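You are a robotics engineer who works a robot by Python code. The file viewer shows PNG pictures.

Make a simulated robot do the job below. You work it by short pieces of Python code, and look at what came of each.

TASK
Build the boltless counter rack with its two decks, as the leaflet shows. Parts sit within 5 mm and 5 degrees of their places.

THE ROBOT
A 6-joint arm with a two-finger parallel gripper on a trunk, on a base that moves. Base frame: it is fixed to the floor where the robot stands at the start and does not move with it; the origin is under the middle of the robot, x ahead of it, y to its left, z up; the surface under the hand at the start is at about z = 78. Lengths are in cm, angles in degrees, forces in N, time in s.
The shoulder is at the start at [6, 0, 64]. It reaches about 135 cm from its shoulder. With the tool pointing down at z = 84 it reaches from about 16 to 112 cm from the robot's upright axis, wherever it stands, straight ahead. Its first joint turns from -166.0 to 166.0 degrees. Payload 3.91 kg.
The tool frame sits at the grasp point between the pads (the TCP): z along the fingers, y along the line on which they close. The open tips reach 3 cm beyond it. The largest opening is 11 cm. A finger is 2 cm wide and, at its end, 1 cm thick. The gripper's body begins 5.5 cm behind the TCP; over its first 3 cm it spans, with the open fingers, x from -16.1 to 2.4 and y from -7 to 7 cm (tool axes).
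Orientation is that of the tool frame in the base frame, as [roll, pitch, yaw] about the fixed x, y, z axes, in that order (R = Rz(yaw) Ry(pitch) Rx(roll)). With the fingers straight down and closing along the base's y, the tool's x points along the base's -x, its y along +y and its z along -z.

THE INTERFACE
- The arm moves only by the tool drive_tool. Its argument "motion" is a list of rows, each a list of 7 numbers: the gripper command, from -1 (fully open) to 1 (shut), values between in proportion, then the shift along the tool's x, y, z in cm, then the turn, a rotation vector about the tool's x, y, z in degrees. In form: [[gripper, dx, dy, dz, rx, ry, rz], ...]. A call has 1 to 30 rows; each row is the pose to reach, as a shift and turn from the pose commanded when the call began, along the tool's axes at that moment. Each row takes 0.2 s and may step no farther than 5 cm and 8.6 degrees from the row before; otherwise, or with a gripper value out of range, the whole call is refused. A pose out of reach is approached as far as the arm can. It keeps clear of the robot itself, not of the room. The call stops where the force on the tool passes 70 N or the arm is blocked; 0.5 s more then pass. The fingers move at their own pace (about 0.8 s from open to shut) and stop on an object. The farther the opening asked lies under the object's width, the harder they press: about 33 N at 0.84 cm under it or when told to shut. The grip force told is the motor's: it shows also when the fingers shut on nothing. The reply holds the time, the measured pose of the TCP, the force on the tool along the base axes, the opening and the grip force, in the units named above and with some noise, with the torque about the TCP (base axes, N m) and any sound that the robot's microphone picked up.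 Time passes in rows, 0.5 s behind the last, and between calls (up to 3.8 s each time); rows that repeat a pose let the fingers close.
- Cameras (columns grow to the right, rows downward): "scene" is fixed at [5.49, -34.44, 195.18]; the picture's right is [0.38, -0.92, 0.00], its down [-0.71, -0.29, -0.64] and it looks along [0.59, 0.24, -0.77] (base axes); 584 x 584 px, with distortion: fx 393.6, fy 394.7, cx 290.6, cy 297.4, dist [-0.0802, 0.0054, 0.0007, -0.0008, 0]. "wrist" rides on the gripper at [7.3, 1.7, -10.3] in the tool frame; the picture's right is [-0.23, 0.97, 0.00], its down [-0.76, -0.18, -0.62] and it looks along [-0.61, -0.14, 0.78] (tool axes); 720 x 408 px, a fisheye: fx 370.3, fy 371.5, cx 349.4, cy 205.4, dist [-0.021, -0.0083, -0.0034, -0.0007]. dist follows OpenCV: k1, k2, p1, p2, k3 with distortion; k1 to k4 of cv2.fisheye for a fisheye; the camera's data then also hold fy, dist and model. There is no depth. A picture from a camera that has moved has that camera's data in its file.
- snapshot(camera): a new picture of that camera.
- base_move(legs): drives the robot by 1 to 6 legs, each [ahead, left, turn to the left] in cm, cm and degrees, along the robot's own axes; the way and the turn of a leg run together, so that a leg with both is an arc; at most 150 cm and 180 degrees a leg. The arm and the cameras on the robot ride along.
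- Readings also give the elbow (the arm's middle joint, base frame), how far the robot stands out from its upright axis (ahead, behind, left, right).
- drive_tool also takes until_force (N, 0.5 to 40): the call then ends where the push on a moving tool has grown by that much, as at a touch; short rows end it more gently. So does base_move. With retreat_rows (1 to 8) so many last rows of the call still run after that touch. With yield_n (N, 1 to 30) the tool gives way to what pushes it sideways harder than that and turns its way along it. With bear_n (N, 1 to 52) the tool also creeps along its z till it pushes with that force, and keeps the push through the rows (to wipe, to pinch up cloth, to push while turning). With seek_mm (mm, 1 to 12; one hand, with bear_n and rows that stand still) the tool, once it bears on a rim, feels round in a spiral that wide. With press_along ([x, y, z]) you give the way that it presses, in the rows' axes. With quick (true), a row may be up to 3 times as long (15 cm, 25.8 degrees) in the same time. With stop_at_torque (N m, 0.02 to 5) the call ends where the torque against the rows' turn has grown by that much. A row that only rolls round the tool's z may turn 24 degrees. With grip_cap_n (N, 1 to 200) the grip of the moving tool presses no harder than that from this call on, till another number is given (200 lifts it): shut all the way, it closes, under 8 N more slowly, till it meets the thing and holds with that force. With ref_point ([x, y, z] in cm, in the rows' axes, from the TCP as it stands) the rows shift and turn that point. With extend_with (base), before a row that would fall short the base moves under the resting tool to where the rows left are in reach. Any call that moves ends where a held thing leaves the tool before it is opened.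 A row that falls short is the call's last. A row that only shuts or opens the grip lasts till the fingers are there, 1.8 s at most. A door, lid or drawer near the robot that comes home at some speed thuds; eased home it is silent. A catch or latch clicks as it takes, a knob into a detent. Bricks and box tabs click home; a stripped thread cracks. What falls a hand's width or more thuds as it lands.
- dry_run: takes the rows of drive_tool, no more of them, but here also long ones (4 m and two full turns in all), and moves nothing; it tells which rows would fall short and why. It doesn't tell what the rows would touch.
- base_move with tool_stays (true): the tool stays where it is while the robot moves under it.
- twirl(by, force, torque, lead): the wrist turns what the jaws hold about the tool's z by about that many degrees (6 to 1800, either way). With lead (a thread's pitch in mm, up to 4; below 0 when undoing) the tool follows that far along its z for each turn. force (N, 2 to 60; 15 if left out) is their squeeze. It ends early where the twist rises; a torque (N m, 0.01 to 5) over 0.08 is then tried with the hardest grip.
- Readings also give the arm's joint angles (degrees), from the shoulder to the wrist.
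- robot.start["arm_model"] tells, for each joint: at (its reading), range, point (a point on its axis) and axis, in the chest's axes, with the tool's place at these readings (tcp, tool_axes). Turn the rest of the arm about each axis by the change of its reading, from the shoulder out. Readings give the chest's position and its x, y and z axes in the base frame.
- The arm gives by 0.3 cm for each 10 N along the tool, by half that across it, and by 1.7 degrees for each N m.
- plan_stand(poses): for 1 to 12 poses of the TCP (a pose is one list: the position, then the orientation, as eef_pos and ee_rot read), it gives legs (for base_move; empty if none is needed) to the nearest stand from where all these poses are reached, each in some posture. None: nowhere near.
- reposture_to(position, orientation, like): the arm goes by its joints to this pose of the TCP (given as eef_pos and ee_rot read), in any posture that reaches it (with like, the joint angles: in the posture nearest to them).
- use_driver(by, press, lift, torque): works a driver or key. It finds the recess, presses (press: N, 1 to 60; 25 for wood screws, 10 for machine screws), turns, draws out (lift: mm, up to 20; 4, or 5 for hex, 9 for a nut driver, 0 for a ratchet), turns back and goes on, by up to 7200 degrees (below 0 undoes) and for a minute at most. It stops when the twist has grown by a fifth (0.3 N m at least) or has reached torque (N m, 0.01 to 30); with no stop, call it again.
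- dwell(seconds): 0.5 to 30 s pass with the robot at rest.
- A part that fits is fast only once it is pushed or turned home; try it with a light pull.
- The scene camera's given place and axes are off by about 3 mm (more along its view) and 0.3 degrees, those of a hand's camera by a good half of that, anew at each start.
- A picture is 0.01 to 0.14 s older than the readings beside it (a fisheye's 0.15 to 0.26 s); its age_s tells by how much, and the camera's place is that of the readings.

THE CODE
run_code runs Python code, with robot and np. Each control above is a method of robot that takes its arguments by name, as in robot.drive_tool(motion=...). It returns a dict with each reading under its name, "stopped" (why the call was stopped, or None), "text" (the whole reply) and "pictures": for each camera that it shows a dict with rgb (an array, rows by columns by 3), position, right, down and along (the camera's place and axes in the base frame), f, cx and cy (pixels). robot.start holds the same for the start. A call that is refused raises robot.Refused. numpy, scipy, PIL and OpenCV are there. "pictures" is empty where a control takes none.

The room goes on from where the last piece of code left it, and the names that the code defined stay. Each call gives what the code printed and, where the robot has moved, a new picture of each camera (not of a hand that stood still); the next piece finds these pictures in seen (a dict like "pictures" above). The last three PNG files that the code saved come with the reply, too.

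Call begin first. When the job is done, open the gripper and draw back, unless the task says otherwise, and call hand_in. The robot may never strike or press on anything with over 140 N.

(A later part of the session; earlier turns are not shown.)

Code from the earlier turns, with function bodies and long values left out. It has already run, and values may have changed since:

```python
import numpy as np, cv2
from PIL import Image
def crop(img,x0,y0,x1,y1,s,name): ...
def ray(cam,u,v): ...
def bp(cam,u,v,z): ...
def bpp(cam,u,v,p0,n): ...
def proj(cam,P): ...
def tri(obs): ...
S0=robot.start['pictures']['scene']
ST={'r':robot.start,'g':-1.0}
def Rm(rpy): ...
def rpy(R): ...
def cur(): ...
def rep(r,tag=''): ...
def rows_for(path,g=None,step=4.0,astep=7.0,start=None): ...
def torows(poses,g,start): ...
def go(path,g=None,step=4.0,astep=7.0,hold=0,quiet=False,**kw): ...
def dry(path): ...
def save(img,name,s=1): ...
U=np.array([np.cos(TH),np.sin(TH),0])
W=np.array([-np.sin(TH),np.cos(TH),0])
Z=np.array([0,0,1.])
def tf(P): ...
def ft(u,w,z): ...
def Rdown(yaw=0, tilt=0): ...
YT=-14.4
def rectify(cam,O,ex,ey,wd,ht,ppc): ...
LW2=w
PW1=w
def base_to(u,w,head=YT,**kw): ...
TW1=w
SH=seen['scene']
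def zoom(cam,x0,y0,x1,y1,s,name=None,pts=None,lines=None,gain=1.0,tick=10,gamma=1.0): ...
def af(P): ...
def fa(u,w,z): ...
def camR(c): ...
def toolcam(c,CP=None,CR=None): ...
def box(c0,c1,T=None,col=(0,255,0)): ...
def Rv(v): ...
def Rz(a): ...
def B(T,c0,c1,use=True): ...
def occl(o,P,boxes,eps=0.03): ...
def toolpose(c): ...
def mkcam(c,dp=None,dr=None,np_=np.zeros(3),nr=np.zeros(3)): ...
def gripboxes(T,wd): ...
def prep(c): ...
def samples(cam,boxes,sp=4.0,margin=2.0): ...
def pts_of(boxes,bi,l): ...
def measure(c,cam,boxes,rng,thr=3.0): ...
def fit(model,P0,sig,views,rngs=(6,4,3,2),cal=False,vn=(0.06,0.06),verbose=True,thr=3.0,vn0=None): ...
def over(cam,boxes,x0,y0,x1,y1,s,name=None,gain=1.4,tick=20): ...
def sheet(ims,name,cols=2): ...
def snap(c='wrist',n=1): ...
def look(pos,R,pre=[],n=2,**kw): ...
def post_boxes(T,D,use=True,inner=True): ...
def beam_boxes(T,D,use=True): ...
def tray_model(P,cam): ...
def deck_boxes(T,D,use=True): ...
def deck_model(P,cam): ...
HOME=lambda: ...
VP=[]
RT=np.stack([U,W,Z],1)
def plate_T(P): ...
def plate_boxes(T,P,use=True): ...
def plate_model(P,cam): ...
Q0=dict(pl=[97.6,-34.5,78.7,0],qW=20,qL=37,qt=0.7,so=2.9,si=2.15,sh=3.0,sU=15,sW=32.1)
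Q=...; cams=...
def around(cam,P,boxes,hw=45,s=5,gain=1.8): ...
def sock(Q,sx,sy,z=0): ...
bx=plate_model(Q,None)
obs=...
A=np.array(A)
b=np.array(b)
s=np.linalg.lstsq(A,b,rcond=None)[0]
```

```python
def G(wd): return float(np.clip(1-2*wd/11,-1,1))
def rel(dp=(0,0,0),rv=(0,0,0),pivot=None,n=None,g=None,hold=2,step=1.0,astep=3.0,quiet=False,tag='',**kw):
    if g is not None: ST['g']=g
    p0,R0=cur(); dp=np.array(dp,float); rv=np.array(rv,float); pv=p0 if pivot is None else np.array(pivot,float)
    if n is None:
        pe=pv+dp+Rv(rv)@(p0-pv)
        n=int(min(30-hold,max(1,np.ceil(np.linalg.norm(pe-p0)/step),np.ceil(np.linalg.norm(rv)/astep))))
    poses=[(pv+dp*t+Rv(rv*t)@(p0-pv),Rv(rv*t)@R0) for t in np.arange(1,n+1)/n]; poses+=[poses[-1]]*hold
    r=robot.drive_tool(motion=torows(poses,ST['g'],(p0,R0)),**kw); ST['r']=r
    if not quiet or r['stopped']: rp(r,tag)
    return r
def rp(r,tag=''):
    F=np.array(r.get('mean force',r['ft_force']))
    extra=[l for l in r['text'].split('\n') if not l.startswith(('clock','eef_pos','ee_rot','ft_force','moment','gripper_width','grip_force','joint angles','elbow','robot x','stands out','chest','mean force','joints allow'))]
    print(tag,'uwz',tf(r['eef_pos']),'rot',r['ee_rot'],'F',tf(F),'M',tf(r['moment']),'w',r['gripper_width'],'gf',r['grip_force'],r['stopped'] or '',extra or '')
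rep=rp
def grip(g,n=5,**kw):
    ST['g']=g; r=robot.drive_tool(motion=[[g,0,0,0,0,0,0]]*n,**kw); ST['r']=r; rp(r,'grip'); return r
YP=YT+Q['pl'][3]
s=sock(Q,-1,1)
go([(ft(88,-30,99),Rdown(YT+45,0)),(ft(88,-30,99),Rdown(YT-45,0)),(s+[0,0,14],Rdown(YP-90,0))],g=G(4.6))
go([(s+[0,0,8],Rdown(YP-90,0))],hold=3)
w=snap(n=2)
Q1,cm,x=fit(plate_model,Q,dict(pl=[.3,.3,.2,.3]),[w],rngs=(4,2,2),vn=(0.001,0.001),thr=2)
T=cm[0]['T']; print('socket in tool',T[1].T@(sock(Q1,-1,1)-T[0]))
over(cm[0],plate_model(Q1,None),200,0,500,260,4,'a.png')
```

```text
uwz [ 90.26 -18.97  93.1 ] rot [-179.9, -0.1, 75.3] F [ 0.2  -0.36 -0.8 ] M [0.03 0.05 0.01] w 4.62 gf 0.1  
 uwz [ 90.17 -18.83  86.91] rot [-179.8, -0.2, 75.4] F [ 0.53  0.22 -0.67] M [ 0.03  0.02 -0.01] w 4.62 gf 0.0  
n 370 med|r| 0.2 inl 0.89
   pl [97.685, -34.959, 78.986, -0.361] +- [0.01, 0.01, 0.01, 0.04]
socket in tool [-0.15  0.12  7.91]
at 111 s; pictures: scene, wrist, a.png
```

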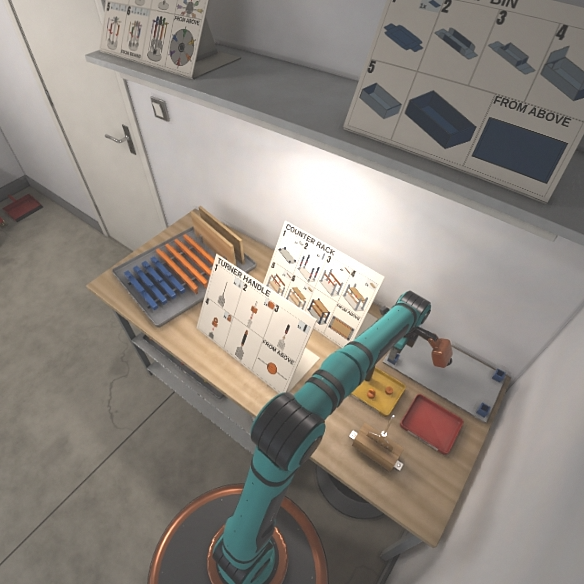

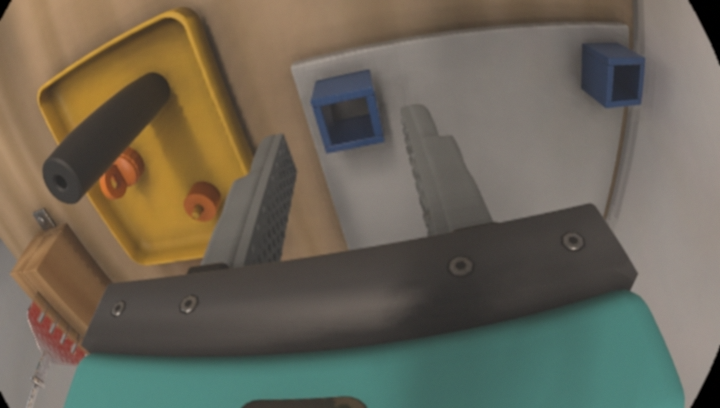

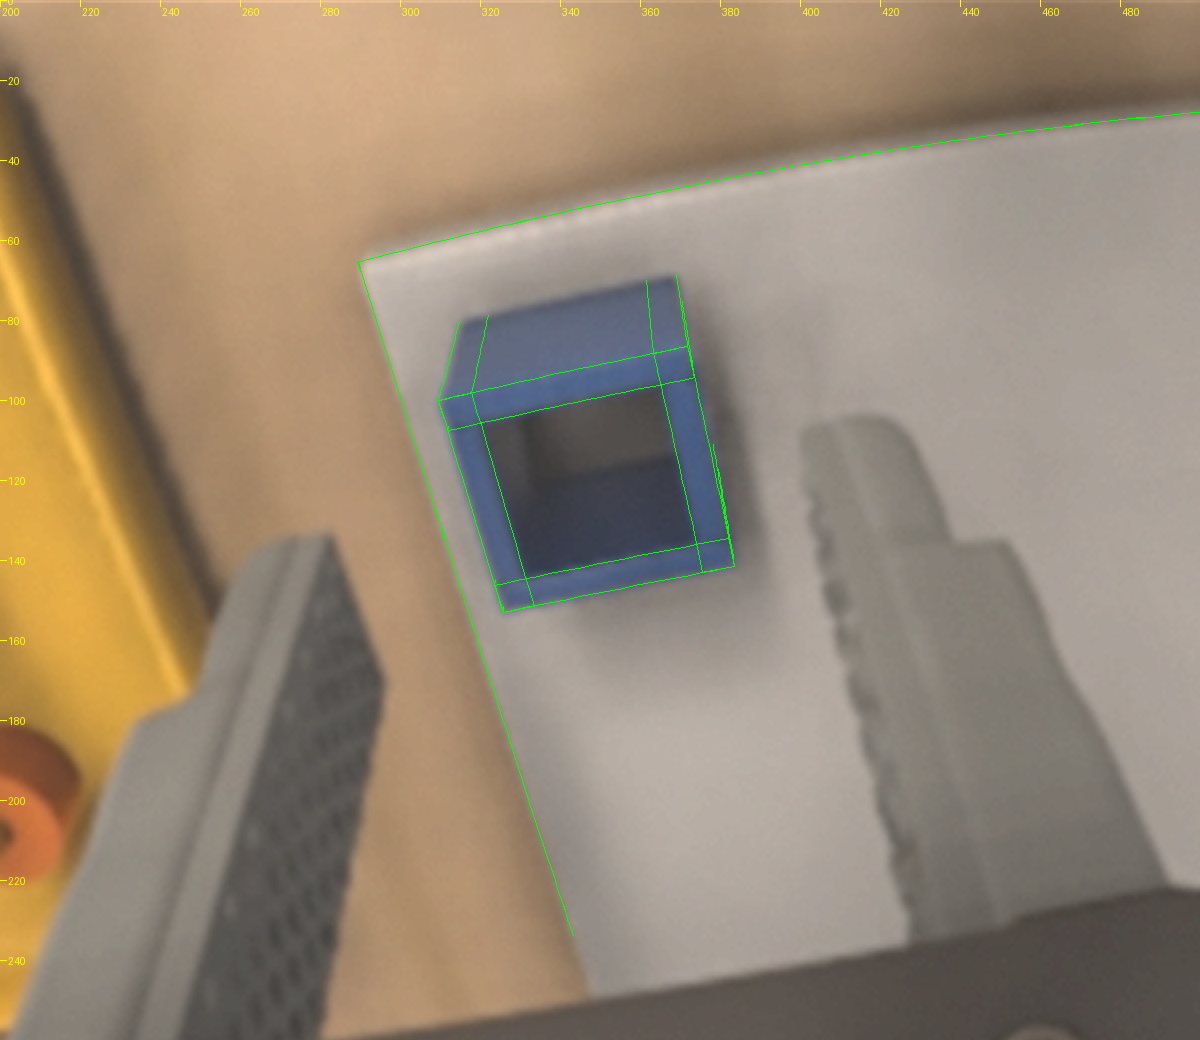

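```python
r=rel(T[1]@[-0.15,0.12,0]+[0,0,-4.2],until_force=8)
grip(1.0,6)
r=rel(ft(-0.85,0.5,0),n=6,until_force=12)
w=snap(n=2)
Q1,cm,x=fit(plate_model,Q,dict(pl=[1,1,.1,3]),[w],rngs=(10,6,3,2),vn=(0.001,0.001),thr=2)
over(cm[0],plate_model(Q1,None),100,0,700,280,2,'a.png')
```

```text
uwz [ 90.24 -18.88  82.74] rot [-179.8, -0.2, 75.4] F [ 0.06  0.01 -0.26] M [ 0.   -0.01  0.  ] w 4.62 gf 0.2  
grip uwz [ 90.2  -18.85  82.74] rot [-179.8, 0.0, 75.3] F [-3.36  0.88  0.94] M [-0.31  0.   -0.23] w 2.85 gf 33.6  
 uwz [ 90.01 -18.79  82.76] rot [180.0, 0.0, 75.4] F [-3.36 -1.38  0.1 ] M [-0.07 -0.26  0.04] w 2.85 gf 33.4 stopped in row 5: the force on the tool changed by as much as was asked; the commanded pose now lies on the row's line, as far along as the tool got ["stopped in row 5: the force on the tool changed by as much as was asked; the commanded pose now lies on the row's line, as far along as the tool got"]
n 309 med|r| 0.29 inl 0.81
   pl [97.607, -34.913, 79.048, -0.047] +- [0.01, 0.01, 0.01, 0.04]
at 117 s; pictures: scene, wrist, a.png
```

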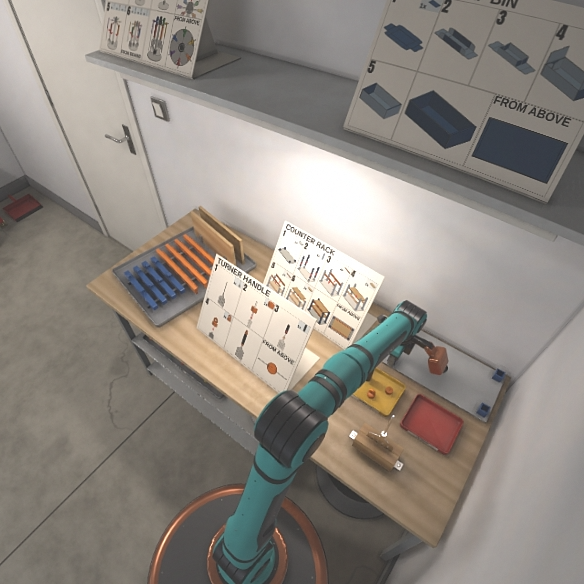

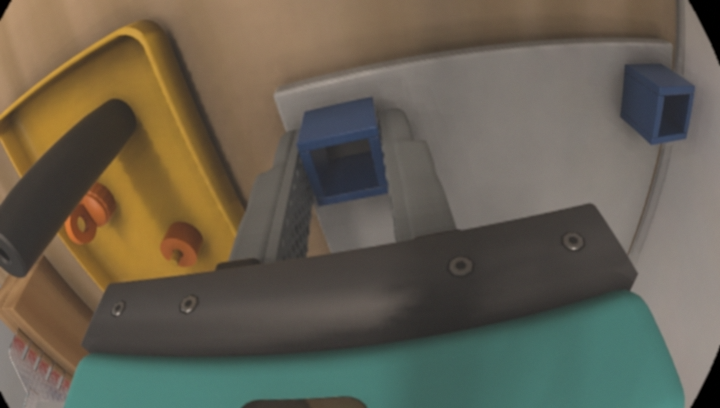

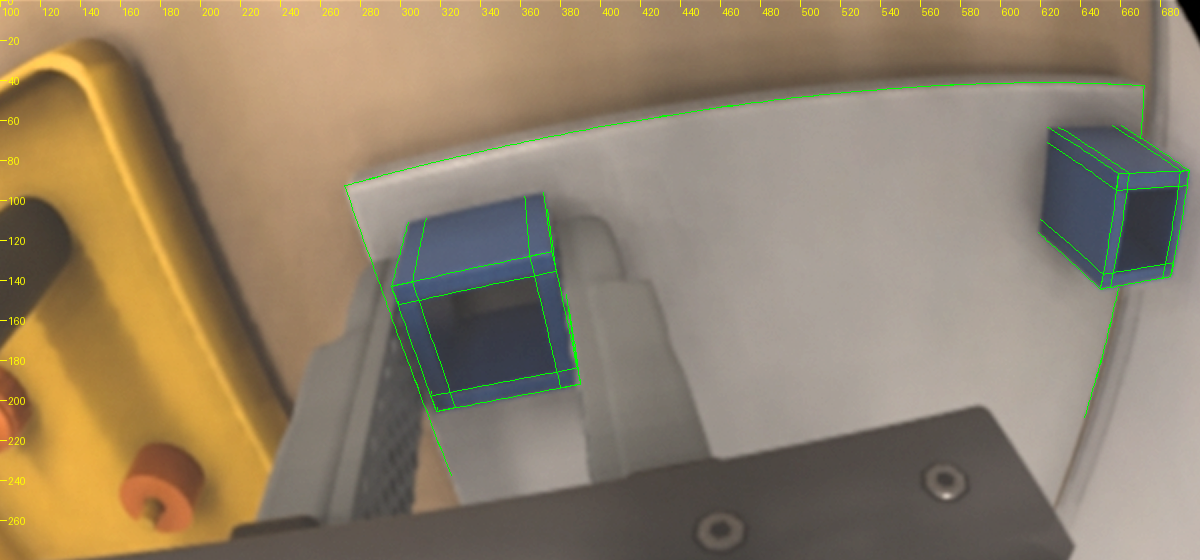

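```python
def plate_now(Qg,sg=[.6,.6,.05,1.5],rngs=(8,4,2,2),n=1,vb=False):
    w=snap(n=n); Q1,cm,x=fit(plate_model,Qg,dict(pl=sg),[w],rngs=rngs,vn=(0.001,0.001),thr=2,verbose=vb); print('plate',Q1['pl']); return Q1,cm[0]
for i in range(3):
    r=rel(ft(-0.35,0.2,0),n=3,until_force=16)
    Q1,cm=plate_now(Q1)
    if r['stopped'] or np.linalg.norm(r.get('mean force',r['ft_force']))>16: break
over(cm,plate_model(Q1,None),100,0,700,280,2,'a.png')
```

```text
uwz [ 90.01 -18.78  82.76] rot [180.0, 0.0, 75.4] F [ 5.6  -7.94  1.01] M [-0.01  0.06  0.1 ] w 2.85 gf 32.8  
plate [ 97.6  -34.91  79.06  -0.07]
 uwz [ 89.61 -18.59  82.71] rot [180.0, 0.1, 75.8] F [  9.03 -10.11   1.45] M [-0.44 -0.29  0.05] w 2.85 gf 32.7  
plate [ 97.82 -34.87  79.05   0.77]
 uwz [ 89.42 -18.39  82.76] rot [180.0, 0.3, 75.9] F [  8.2  -10.74   1.29] M [-0.09  0.13  0.28] w 2.85 gf 32.4  
plate [ 97.59 -34.68  79.14   1.06]
at 120 s; pictures: scene, wrist, a.png
```

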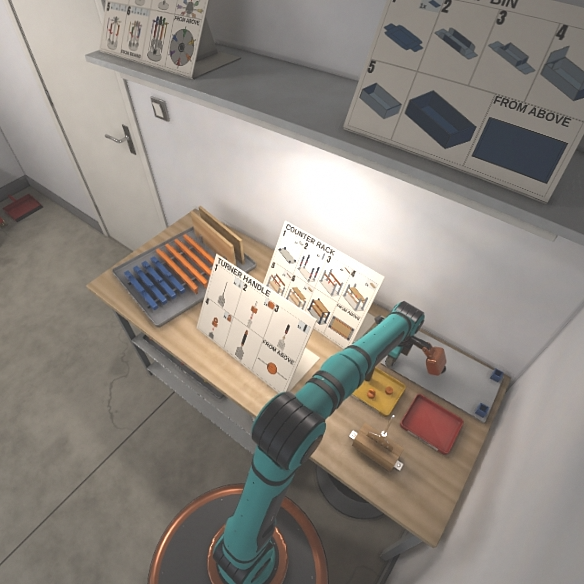

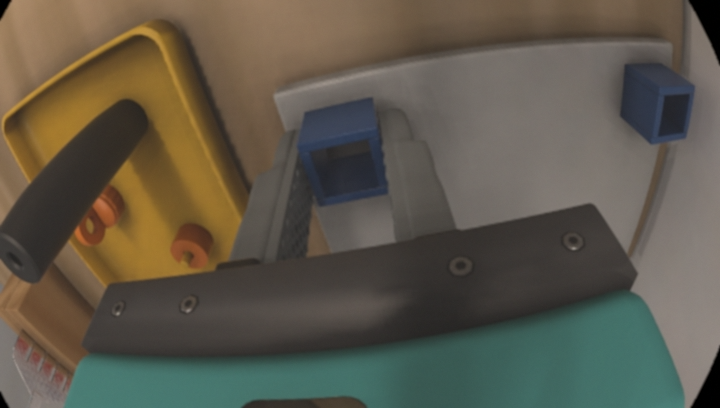

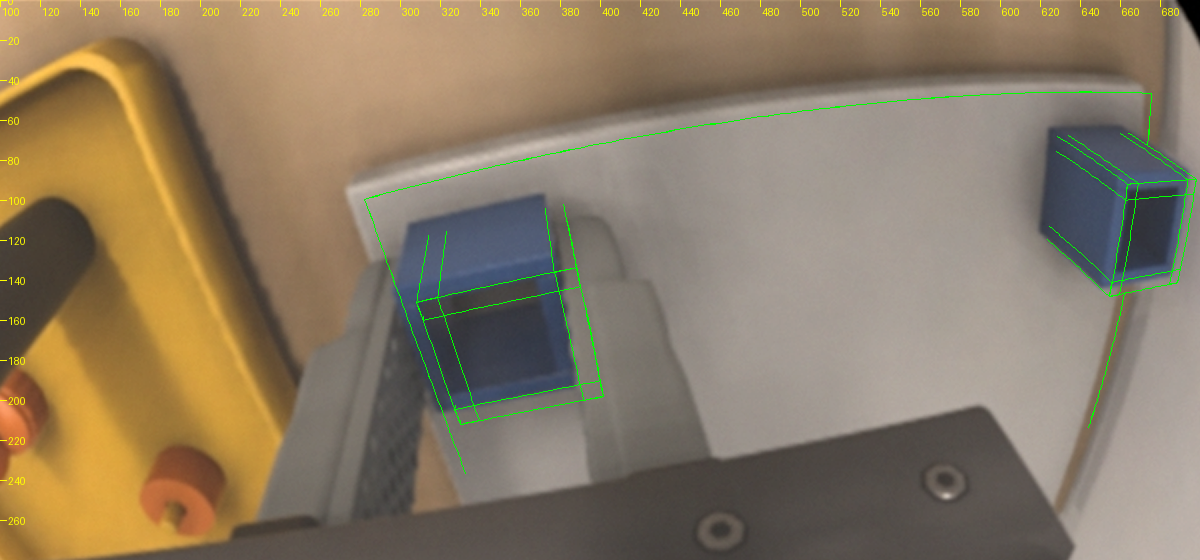

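```python
def Tmul(A,Bb): return (A[0]+A[1]@Bb[0],A[1]@Bb[1])
def Tinv(A): return (-A[1].T@A[0],A[1].T)
def pl_from_T(T):
    return np.r_[tf(T[0]),np.degrees(np.arctan2(T[1][:,0]@W,T[1][:,0]@U))]
def plate_guess_from_grip(sx,sy,Q):
    p,R=cur(); y=R[:,1]*np.sign(R[:,1]@U); a=np.degrees(np.arctan2(y@W,y@U)); Rq=Rz(a)@RT
    c=p-Rq@[sx*Q['sU']/2,sy*Q['sW']/2,0]; Qg=dict(Q); Qg['pl']=np.r_[tf(c)[:2],79.0,a]; return Qg
for i in range(3):
    r=rel(ft(-0.45,0.85,0),rv=[0,0,-0.25],n=4,until_force=16)
    Q1,cm=plate_now(plate_guess_from_grip(-1,1,Q),sg=[.2,.2,.05,.5],rngs=(4,3,2))
    if r['stopped'] or np.linalg.norm(r.get('mean force',r['ft_force']))>28: break
over(cm,plate_model(Q1,None),100,0,700,280,2,'a.png')
```

```text
uwz [ 88.81 -17.72  82.79] rot [180.0, 0.3, 76.0] F [  6.33 -13.35   2.01] M [-0.35 -0.07  0.22] w 2.85 gf 32.8  
plate [ 96.54 -33.78  79.1    0.53]
 uwz [ 88.42 -17.12  82.72] rot [180.0, 0.0, 75.9] F [-5.61  0.52 -0.5 ] M [-0.11 -0.5   0.24] w 2.85 gf 33.4 stopped in row 4: the force on the tool changed by as much as was asked; the commanded pose now lies on the row's line, as far along as the tool got ["stopped in row 4: the force on the tool changed by as much as was asked; the commanded pose now lies on the row's line, as far along as the tool got"]
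plate [ 96.19 -33.18  79.03   0.46]
at 123 s; pictures: scene, wrist, a.png
```

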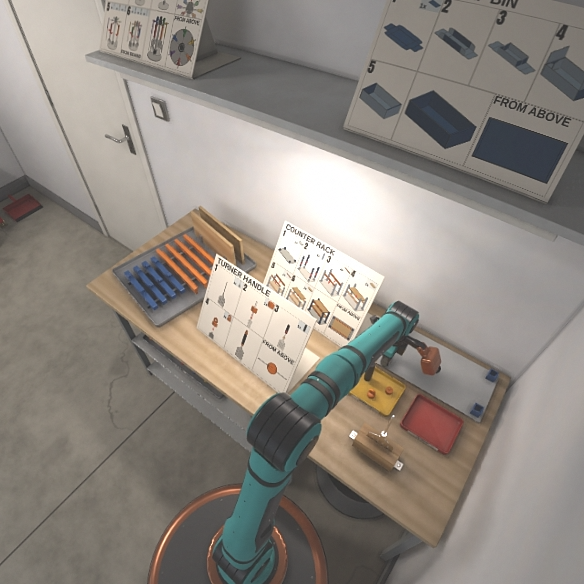

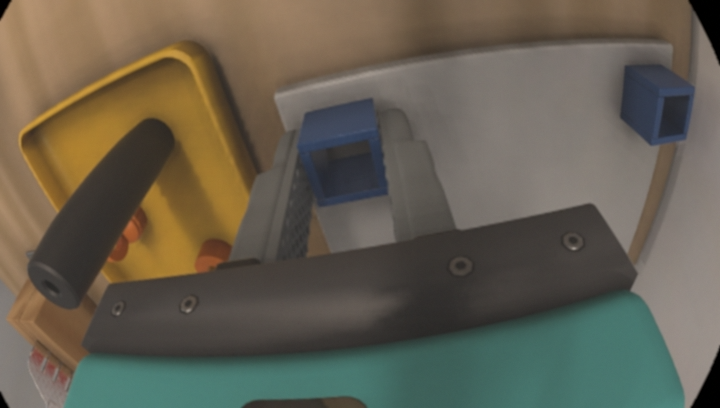

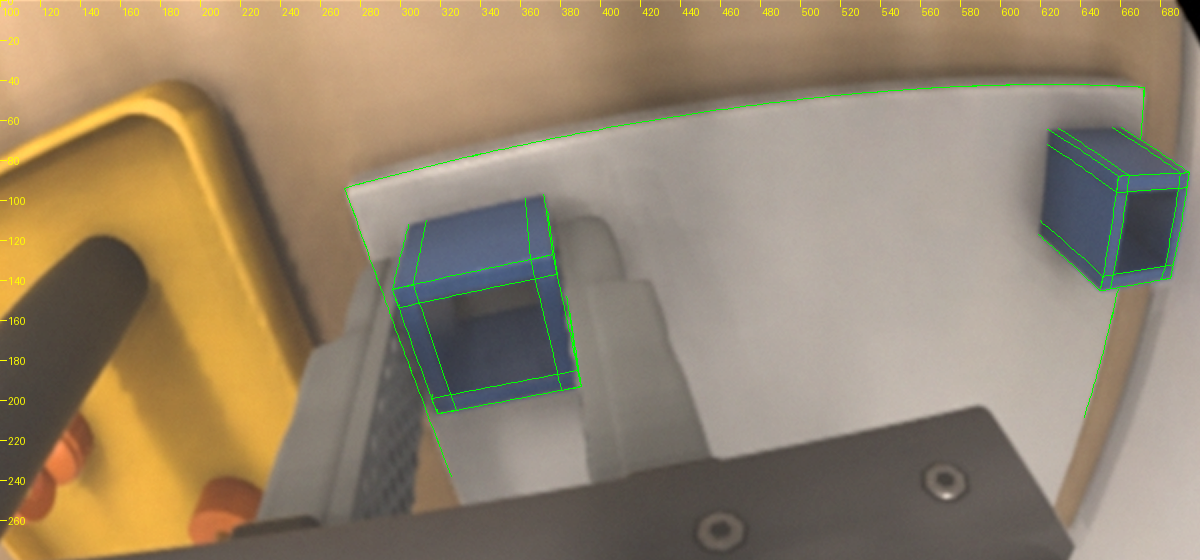

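```python
def rp(r,tag=''):
    F=np.array(r.get('mean force',r['ft_force']))
    extra=[l for l in r['text'].split('\n') if not l.startswith(('clock','eef_pos','ee_rot','ft_force','moment','gripper_width','grip_force','joint angles','elbow','robot x','stands out','chest','mean force','joints allow')) and l!=r['stopped']]
    st=(r['stopped'] or '').replace('; the commanded pose now lies on the row\'s line, as far along as the tool got','').replace('the force on the tool changed by as much as was asked','FORCE')
    print(tag,'uwz',tf(r['eef_pos']),'rot',r['ee_rot'],'F',np.round(tf(F),1),'M',tf(r['moment']),'w',r['gripper_width'],'gf',r['grip_force'],st,extra or '')
rep=rp
r=rel(ft(-0.45,1.2,0),rv=[0,0,-0.2],n=5,until_force=28)
r=rel(ft(0.08,-0.18,0),n=1)
grip(G(4.4),4)
r=rel([0,0,5])
Q1,cm=plate_now(plate_guess_from_grip(-1,1,Q),sg=[.3,.3,.05,.7],rngs=(6,4,3,2),vb=True)
over(cm,plate_model(Q1,None),100,0,700,280,2,'a.png')
s=sock(Q1,-1,-1); YP=YT+Q1['pl'][3]; print(tf(s))
go([(cur()[0]+[0,0,8],None),(ft(86,-32,98),Rdown(YT-80,0)),(ft(86,-32,98),Rdown(YT,0)),(ft(86,-32,98),Rdown(YT+85,0)),(s+[0,0,14],Rdown(YP+90,0)),(s+[0,0,8],Rdown(YP+90,0))],hold=3)
Q2,cm=plate_now(Q1,sg=[.2,.2,.1,.5],rngs=(5,3,2),vb=True); T=cm['T']
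ds=T[1].T@(sock(Q2,-1,-1)-T[0]); print(ds)
over(cm,plate_model(Q2,None),0,0,720,280,2,'b.png')
```

```text
uwz [ 88.26 -16.39  82.83] rot [180.0, 0.0, 75.3] F [  4.6 -14.2   3.3] M [-0.15 -0.37  0.01] w 2.85 gf 33.1  
 uwz [ 88.23 -16.34  82.83] rot [180.0, 0.1, 75.2] F [ 0.1 -7.4  1.2] M [ 0.18 -0.08  0.29] w 2.85 gf 32.6  
grip uwz [ 88.27 -16.36  82.85] rot [-179.9, 0.0, 75.3] F [-0.2 -0.   0.3] M [ 0.01 -0.01  0.  ] w 4.44 gf 0.1  
 uwz [ 88.19 -16.39  87.69] rot [179.6, -0.2, 74.7] F [-0.1 -0.3  0. ] M [-0.    0.02 -0.02] w 4.44 gf 0.1  
n 363 med|r| 0.28 inl 0.88
   pl [95.805, -32.545, 79.352, -0.185] +- [0.01, 0.01, 0.01, 0.04]
plate [ 95.8  -32.54  79.35  -0.18]
[ 88.21 -48.6   79.35]
 uwz [ 88.63 -47.9   91.9 ] rot [-179.3, -7.5, -105.7] F [-0.3  7.7 -1.3] M [-0.77 -0.01 -0.09] w 4.44 gf 0.1 stopped in row 17: the force on the tool passed its limit at 112 N (the readings are from after the stop); the commanded pose is now the measured one ['stops so far: 1, the hardest at 112 N']
n 284 med|r| 0.48 inl 0.73
   pl [95.828, -32.483, 79.172, -0.425] +- [0.02, 0.01, 0.02, 0.06]
plate [ 95.83 -32.48  79.17  -0.43]
[-1.15  0.76 12.62]
at 138 s; hardest force stop 112 N; pictures: scene, wrist, a.png, b.png
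```

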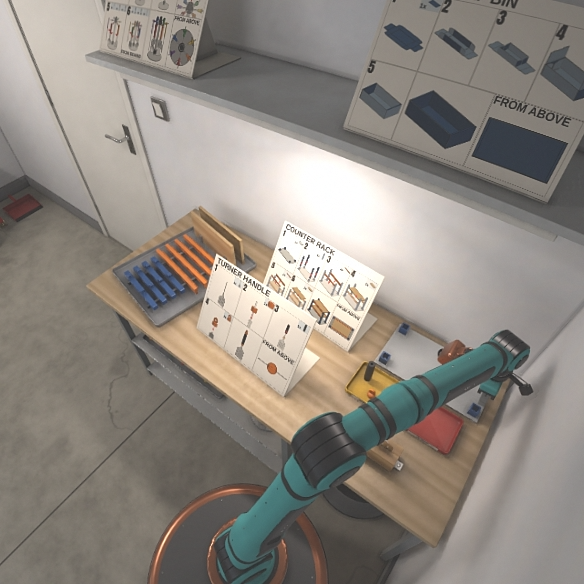

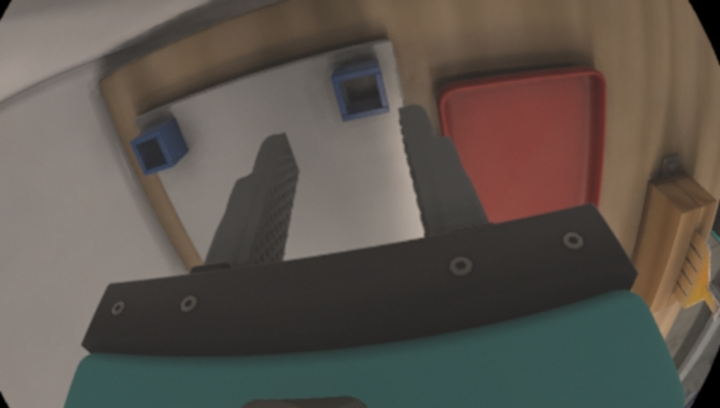

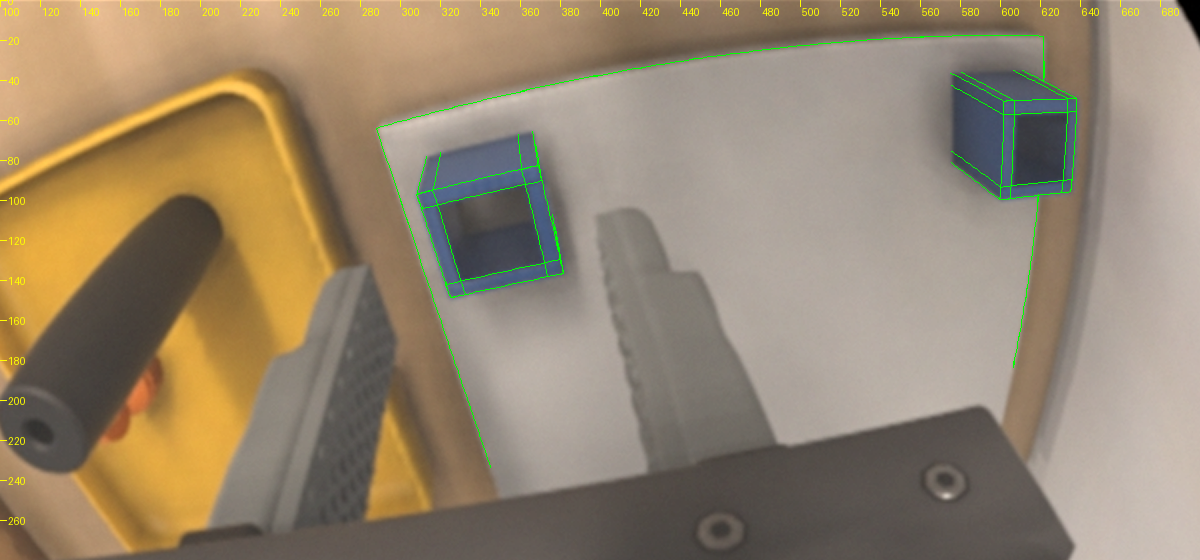

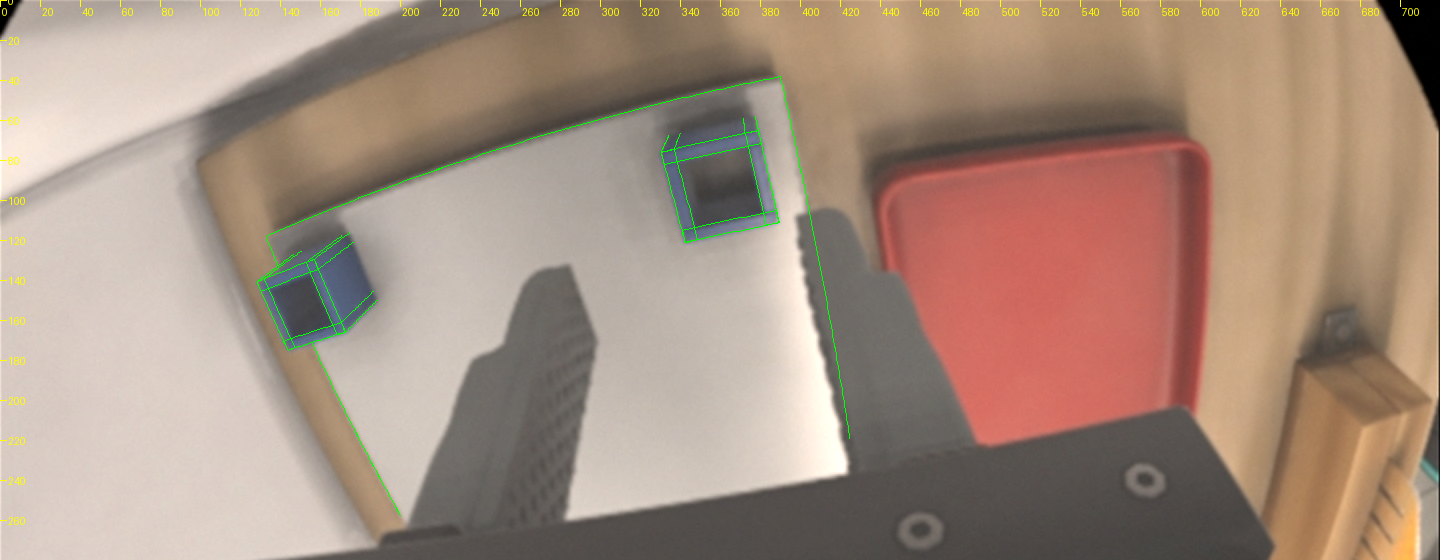

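```python
SHIT=seen['scene']; THIT=cur()
r=rel(ft(0,3,0),n=6)
r=rel(ft(-2,10,4),n=12)
HV=[]
for yaw,tilt in [(90,0)]:
    go([(ft(80,-30,122),Rdown(YT+yaw,tilt))],hold=3,step=2.5,astep=4); s_=snap('scene',n=3); w=snap(); s_['T']=mkcam(w)['T']; HV.append(s_)
def handlines(T):
    return box((-2.4,-5.8,-12),(2.4,5.8,-5.5),T)+box((-16.1,-4.5,-14),(-8,4.5,-5.5),T,(255,255,0))+box((5,-0.8,-14),(11,4.2,-8.5),T,(255,0,0))+box((-1,-3.2,0),(1,3.2,3),T)
def hz(s_,T,hw=70,s=5,lines=True):
    q=proj(s_,T[0]-T[1][:,2]*10)[0]; return zoom(s_,int(q[0]-hw),int(q[1]-hw),int(q[0]+hw),int(q[1]+hw),s,lines=handlines(T) if lines else None,tick=20,gain=1.3)
sheet([hz(SHIT,THIT),hz(SHIT,THIT,lines=False),hz(HV[0],HV[0]['T']),hz(HV[0],HV[0]['T'],lines=False)],'a.png')
```

```text
uwz [ 88.53 -44.87  91.99] rot [-179.3, -5.4, -105.5] F [ 0.2 -0.   0.2] M [ 0.03  0.01 -0.01] w 4.44 gf 0.0  ['stops so far: 1, the hardest at 112 N']
 uwz [ 86.59 -34.79  96.07] rot [-179.3, -5.4, -105.5] F [-0.1  0.3 -0.2] M [ 0.    0.03 -0.02] w 4.44 gf 0.0  ['stops so far: 1, the hardest at 112 N']
 uwz [ 80.07 -29.93 121.55] rot [-180.0, -0.1, -104.3] F [0.2 0.5 0.8] M [-0.01  0.02 -0.04] w 4.44 gf 0.0  ['stops so far: 1, the hardest at 112 N']
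at 146 s; pictures: scene, wrist, a.png
```

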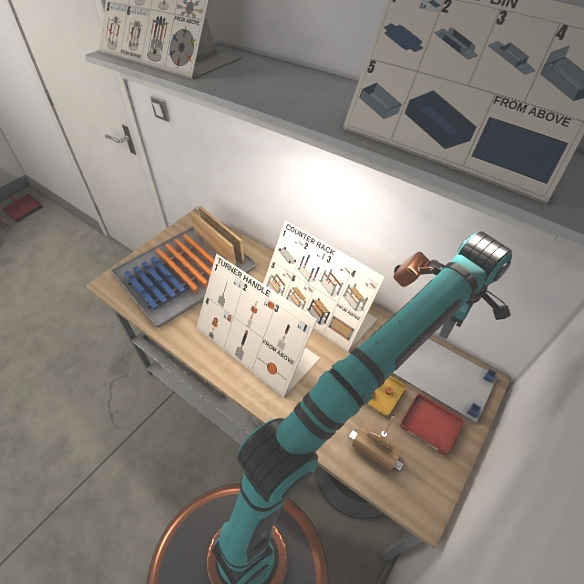

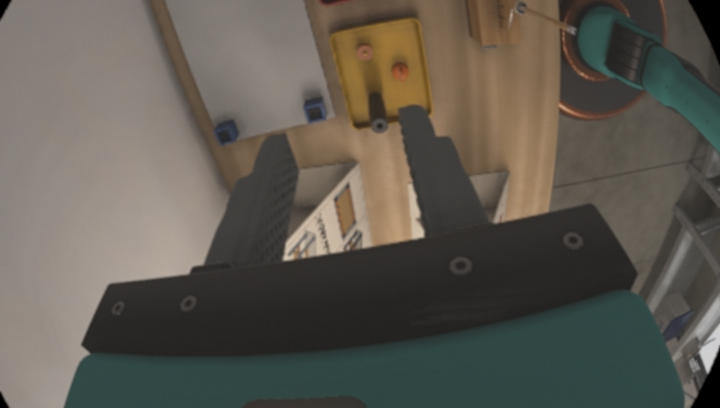

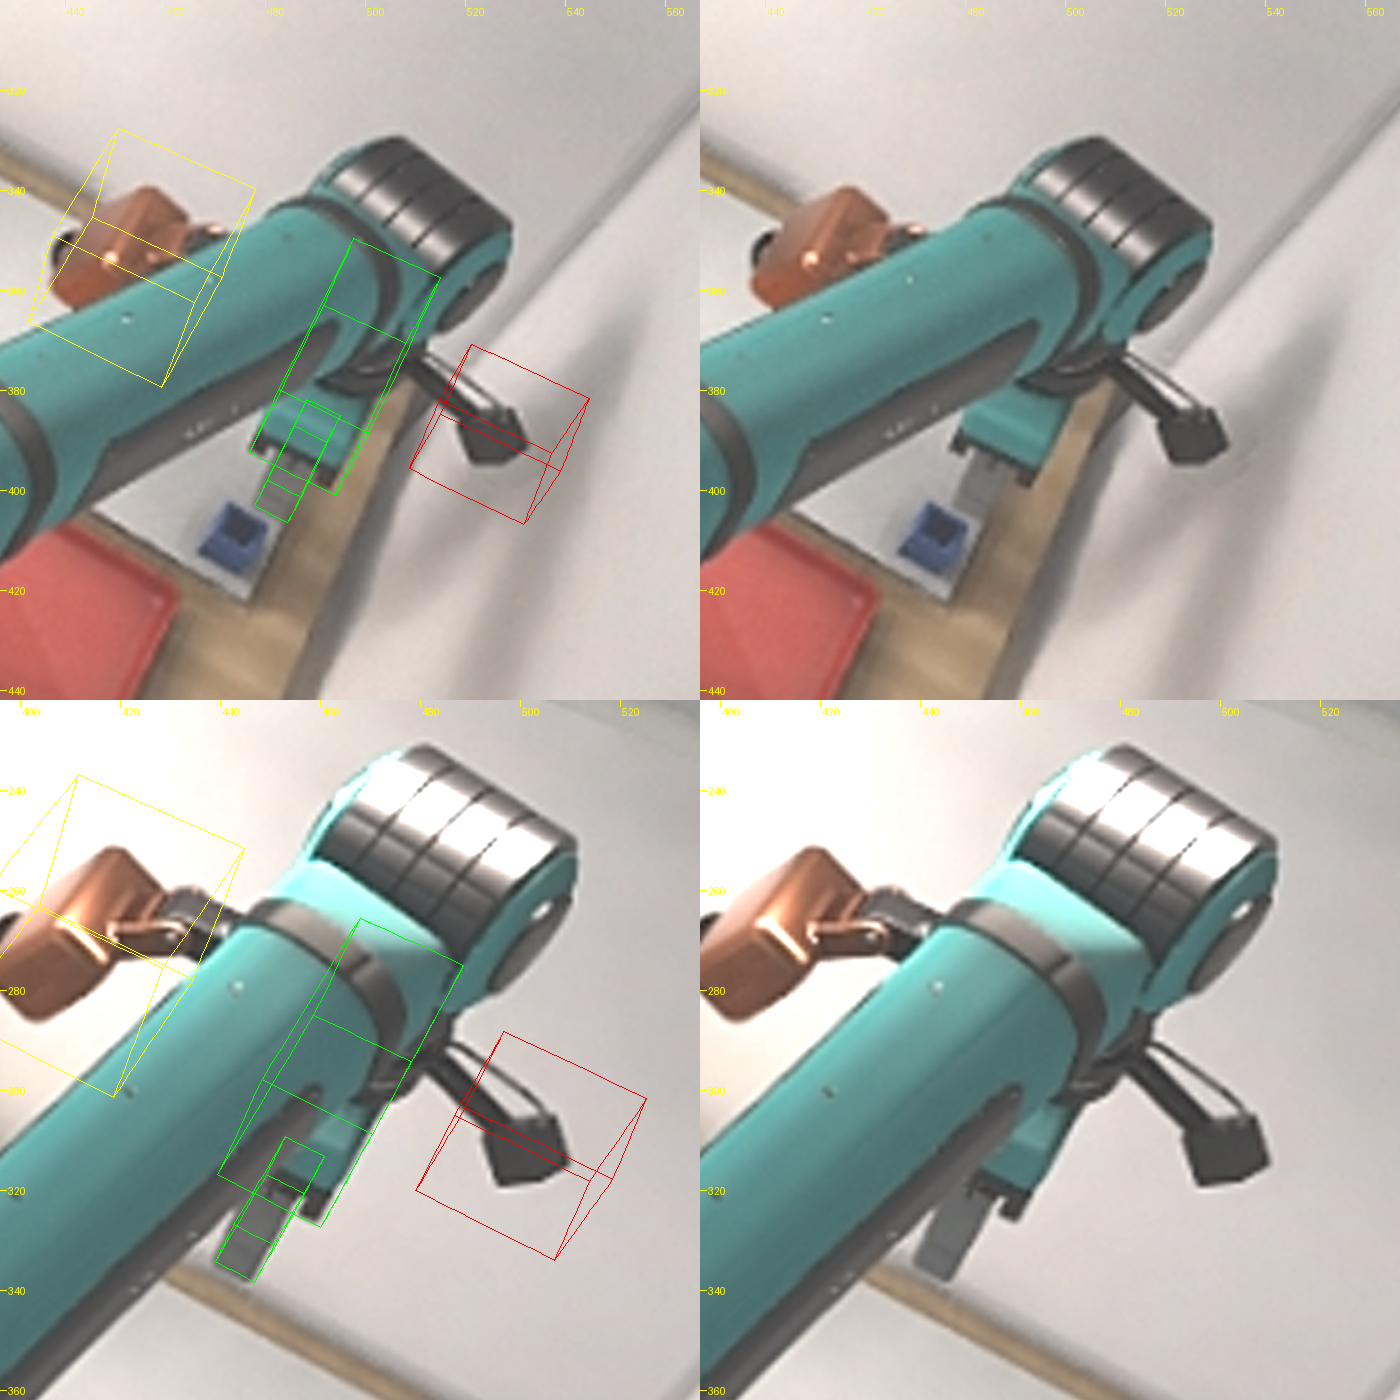

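```python
for yaw,tilt in [(-90,0),(-90,60)]:
    go([(ft(74,-25,122),Rdown(YT,0)),(ft(74,-25,122),Rdown(YT+yaw,tilt))] if tilt==0 else [(ft(74,-25,122),Rdown(YT+yaw,tilt))],hold=3,step=2.5,astep=5); s_=snap('scene',n=3); w=snap(); s_['T']=mkcam(w)['T']; s_['q']=ST['r']['joint angles']; HV.append(s_)
SH['T']=mkcam(TW1)['T']
def handlines(T):
    return box((-2.4,-5.8,-10),(2.4,5.8,-5.5),T)+box((-16.1,-4,-13),(-9,4,-5.5),T,(255,255,0))+box((6,-0.3,-13.3),(9.7,3.9,-9.3),T,(255,0,0))+box((-4.5,-5.2,-25),(4.5,5.2,-16),T,(0,255,255))
sheet([hz(s_,s_['T'],70,5) for s_ in HV[1:]+[SH,HV[0]]],'a.png')
print(ST['r']['joint angles'],ST['r']['elbow'],ST['r']['chest position'],ST['r']['chest axes'])
```

```text
uwz [ 73.99 -24.89 122.2 ] rot [180.0, 0.2, 75.3] F [-0.1  0.1  0.5] M [-0.03 -0.05  0.03] w 4.44 gf 0.1  ['stops so far: 1, the hardest at 112 N']
 uwz [ 74.07 -24.87 122.09] rot [179.9, 60.0, 75.8] F [-0.  -0.1  0.4] M [-0.    0.01  0.07] w 4.44 gf 0.0  ['stops so far: 1, the hardest at 112 N']
[-4.6, -1.7, 0.0, 86.9, -60.3, 96.5, 88.4] [15.96, -16.48, 123.24] [13.4, -16.1, 63.89] [[0.9709, -0.2395, -0.0029], [0.2395, 0.9709, -0.0001], [0.0028, -0.0006, 1.0]]
at 158 s; pictures: scene, wrist, a.png
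```

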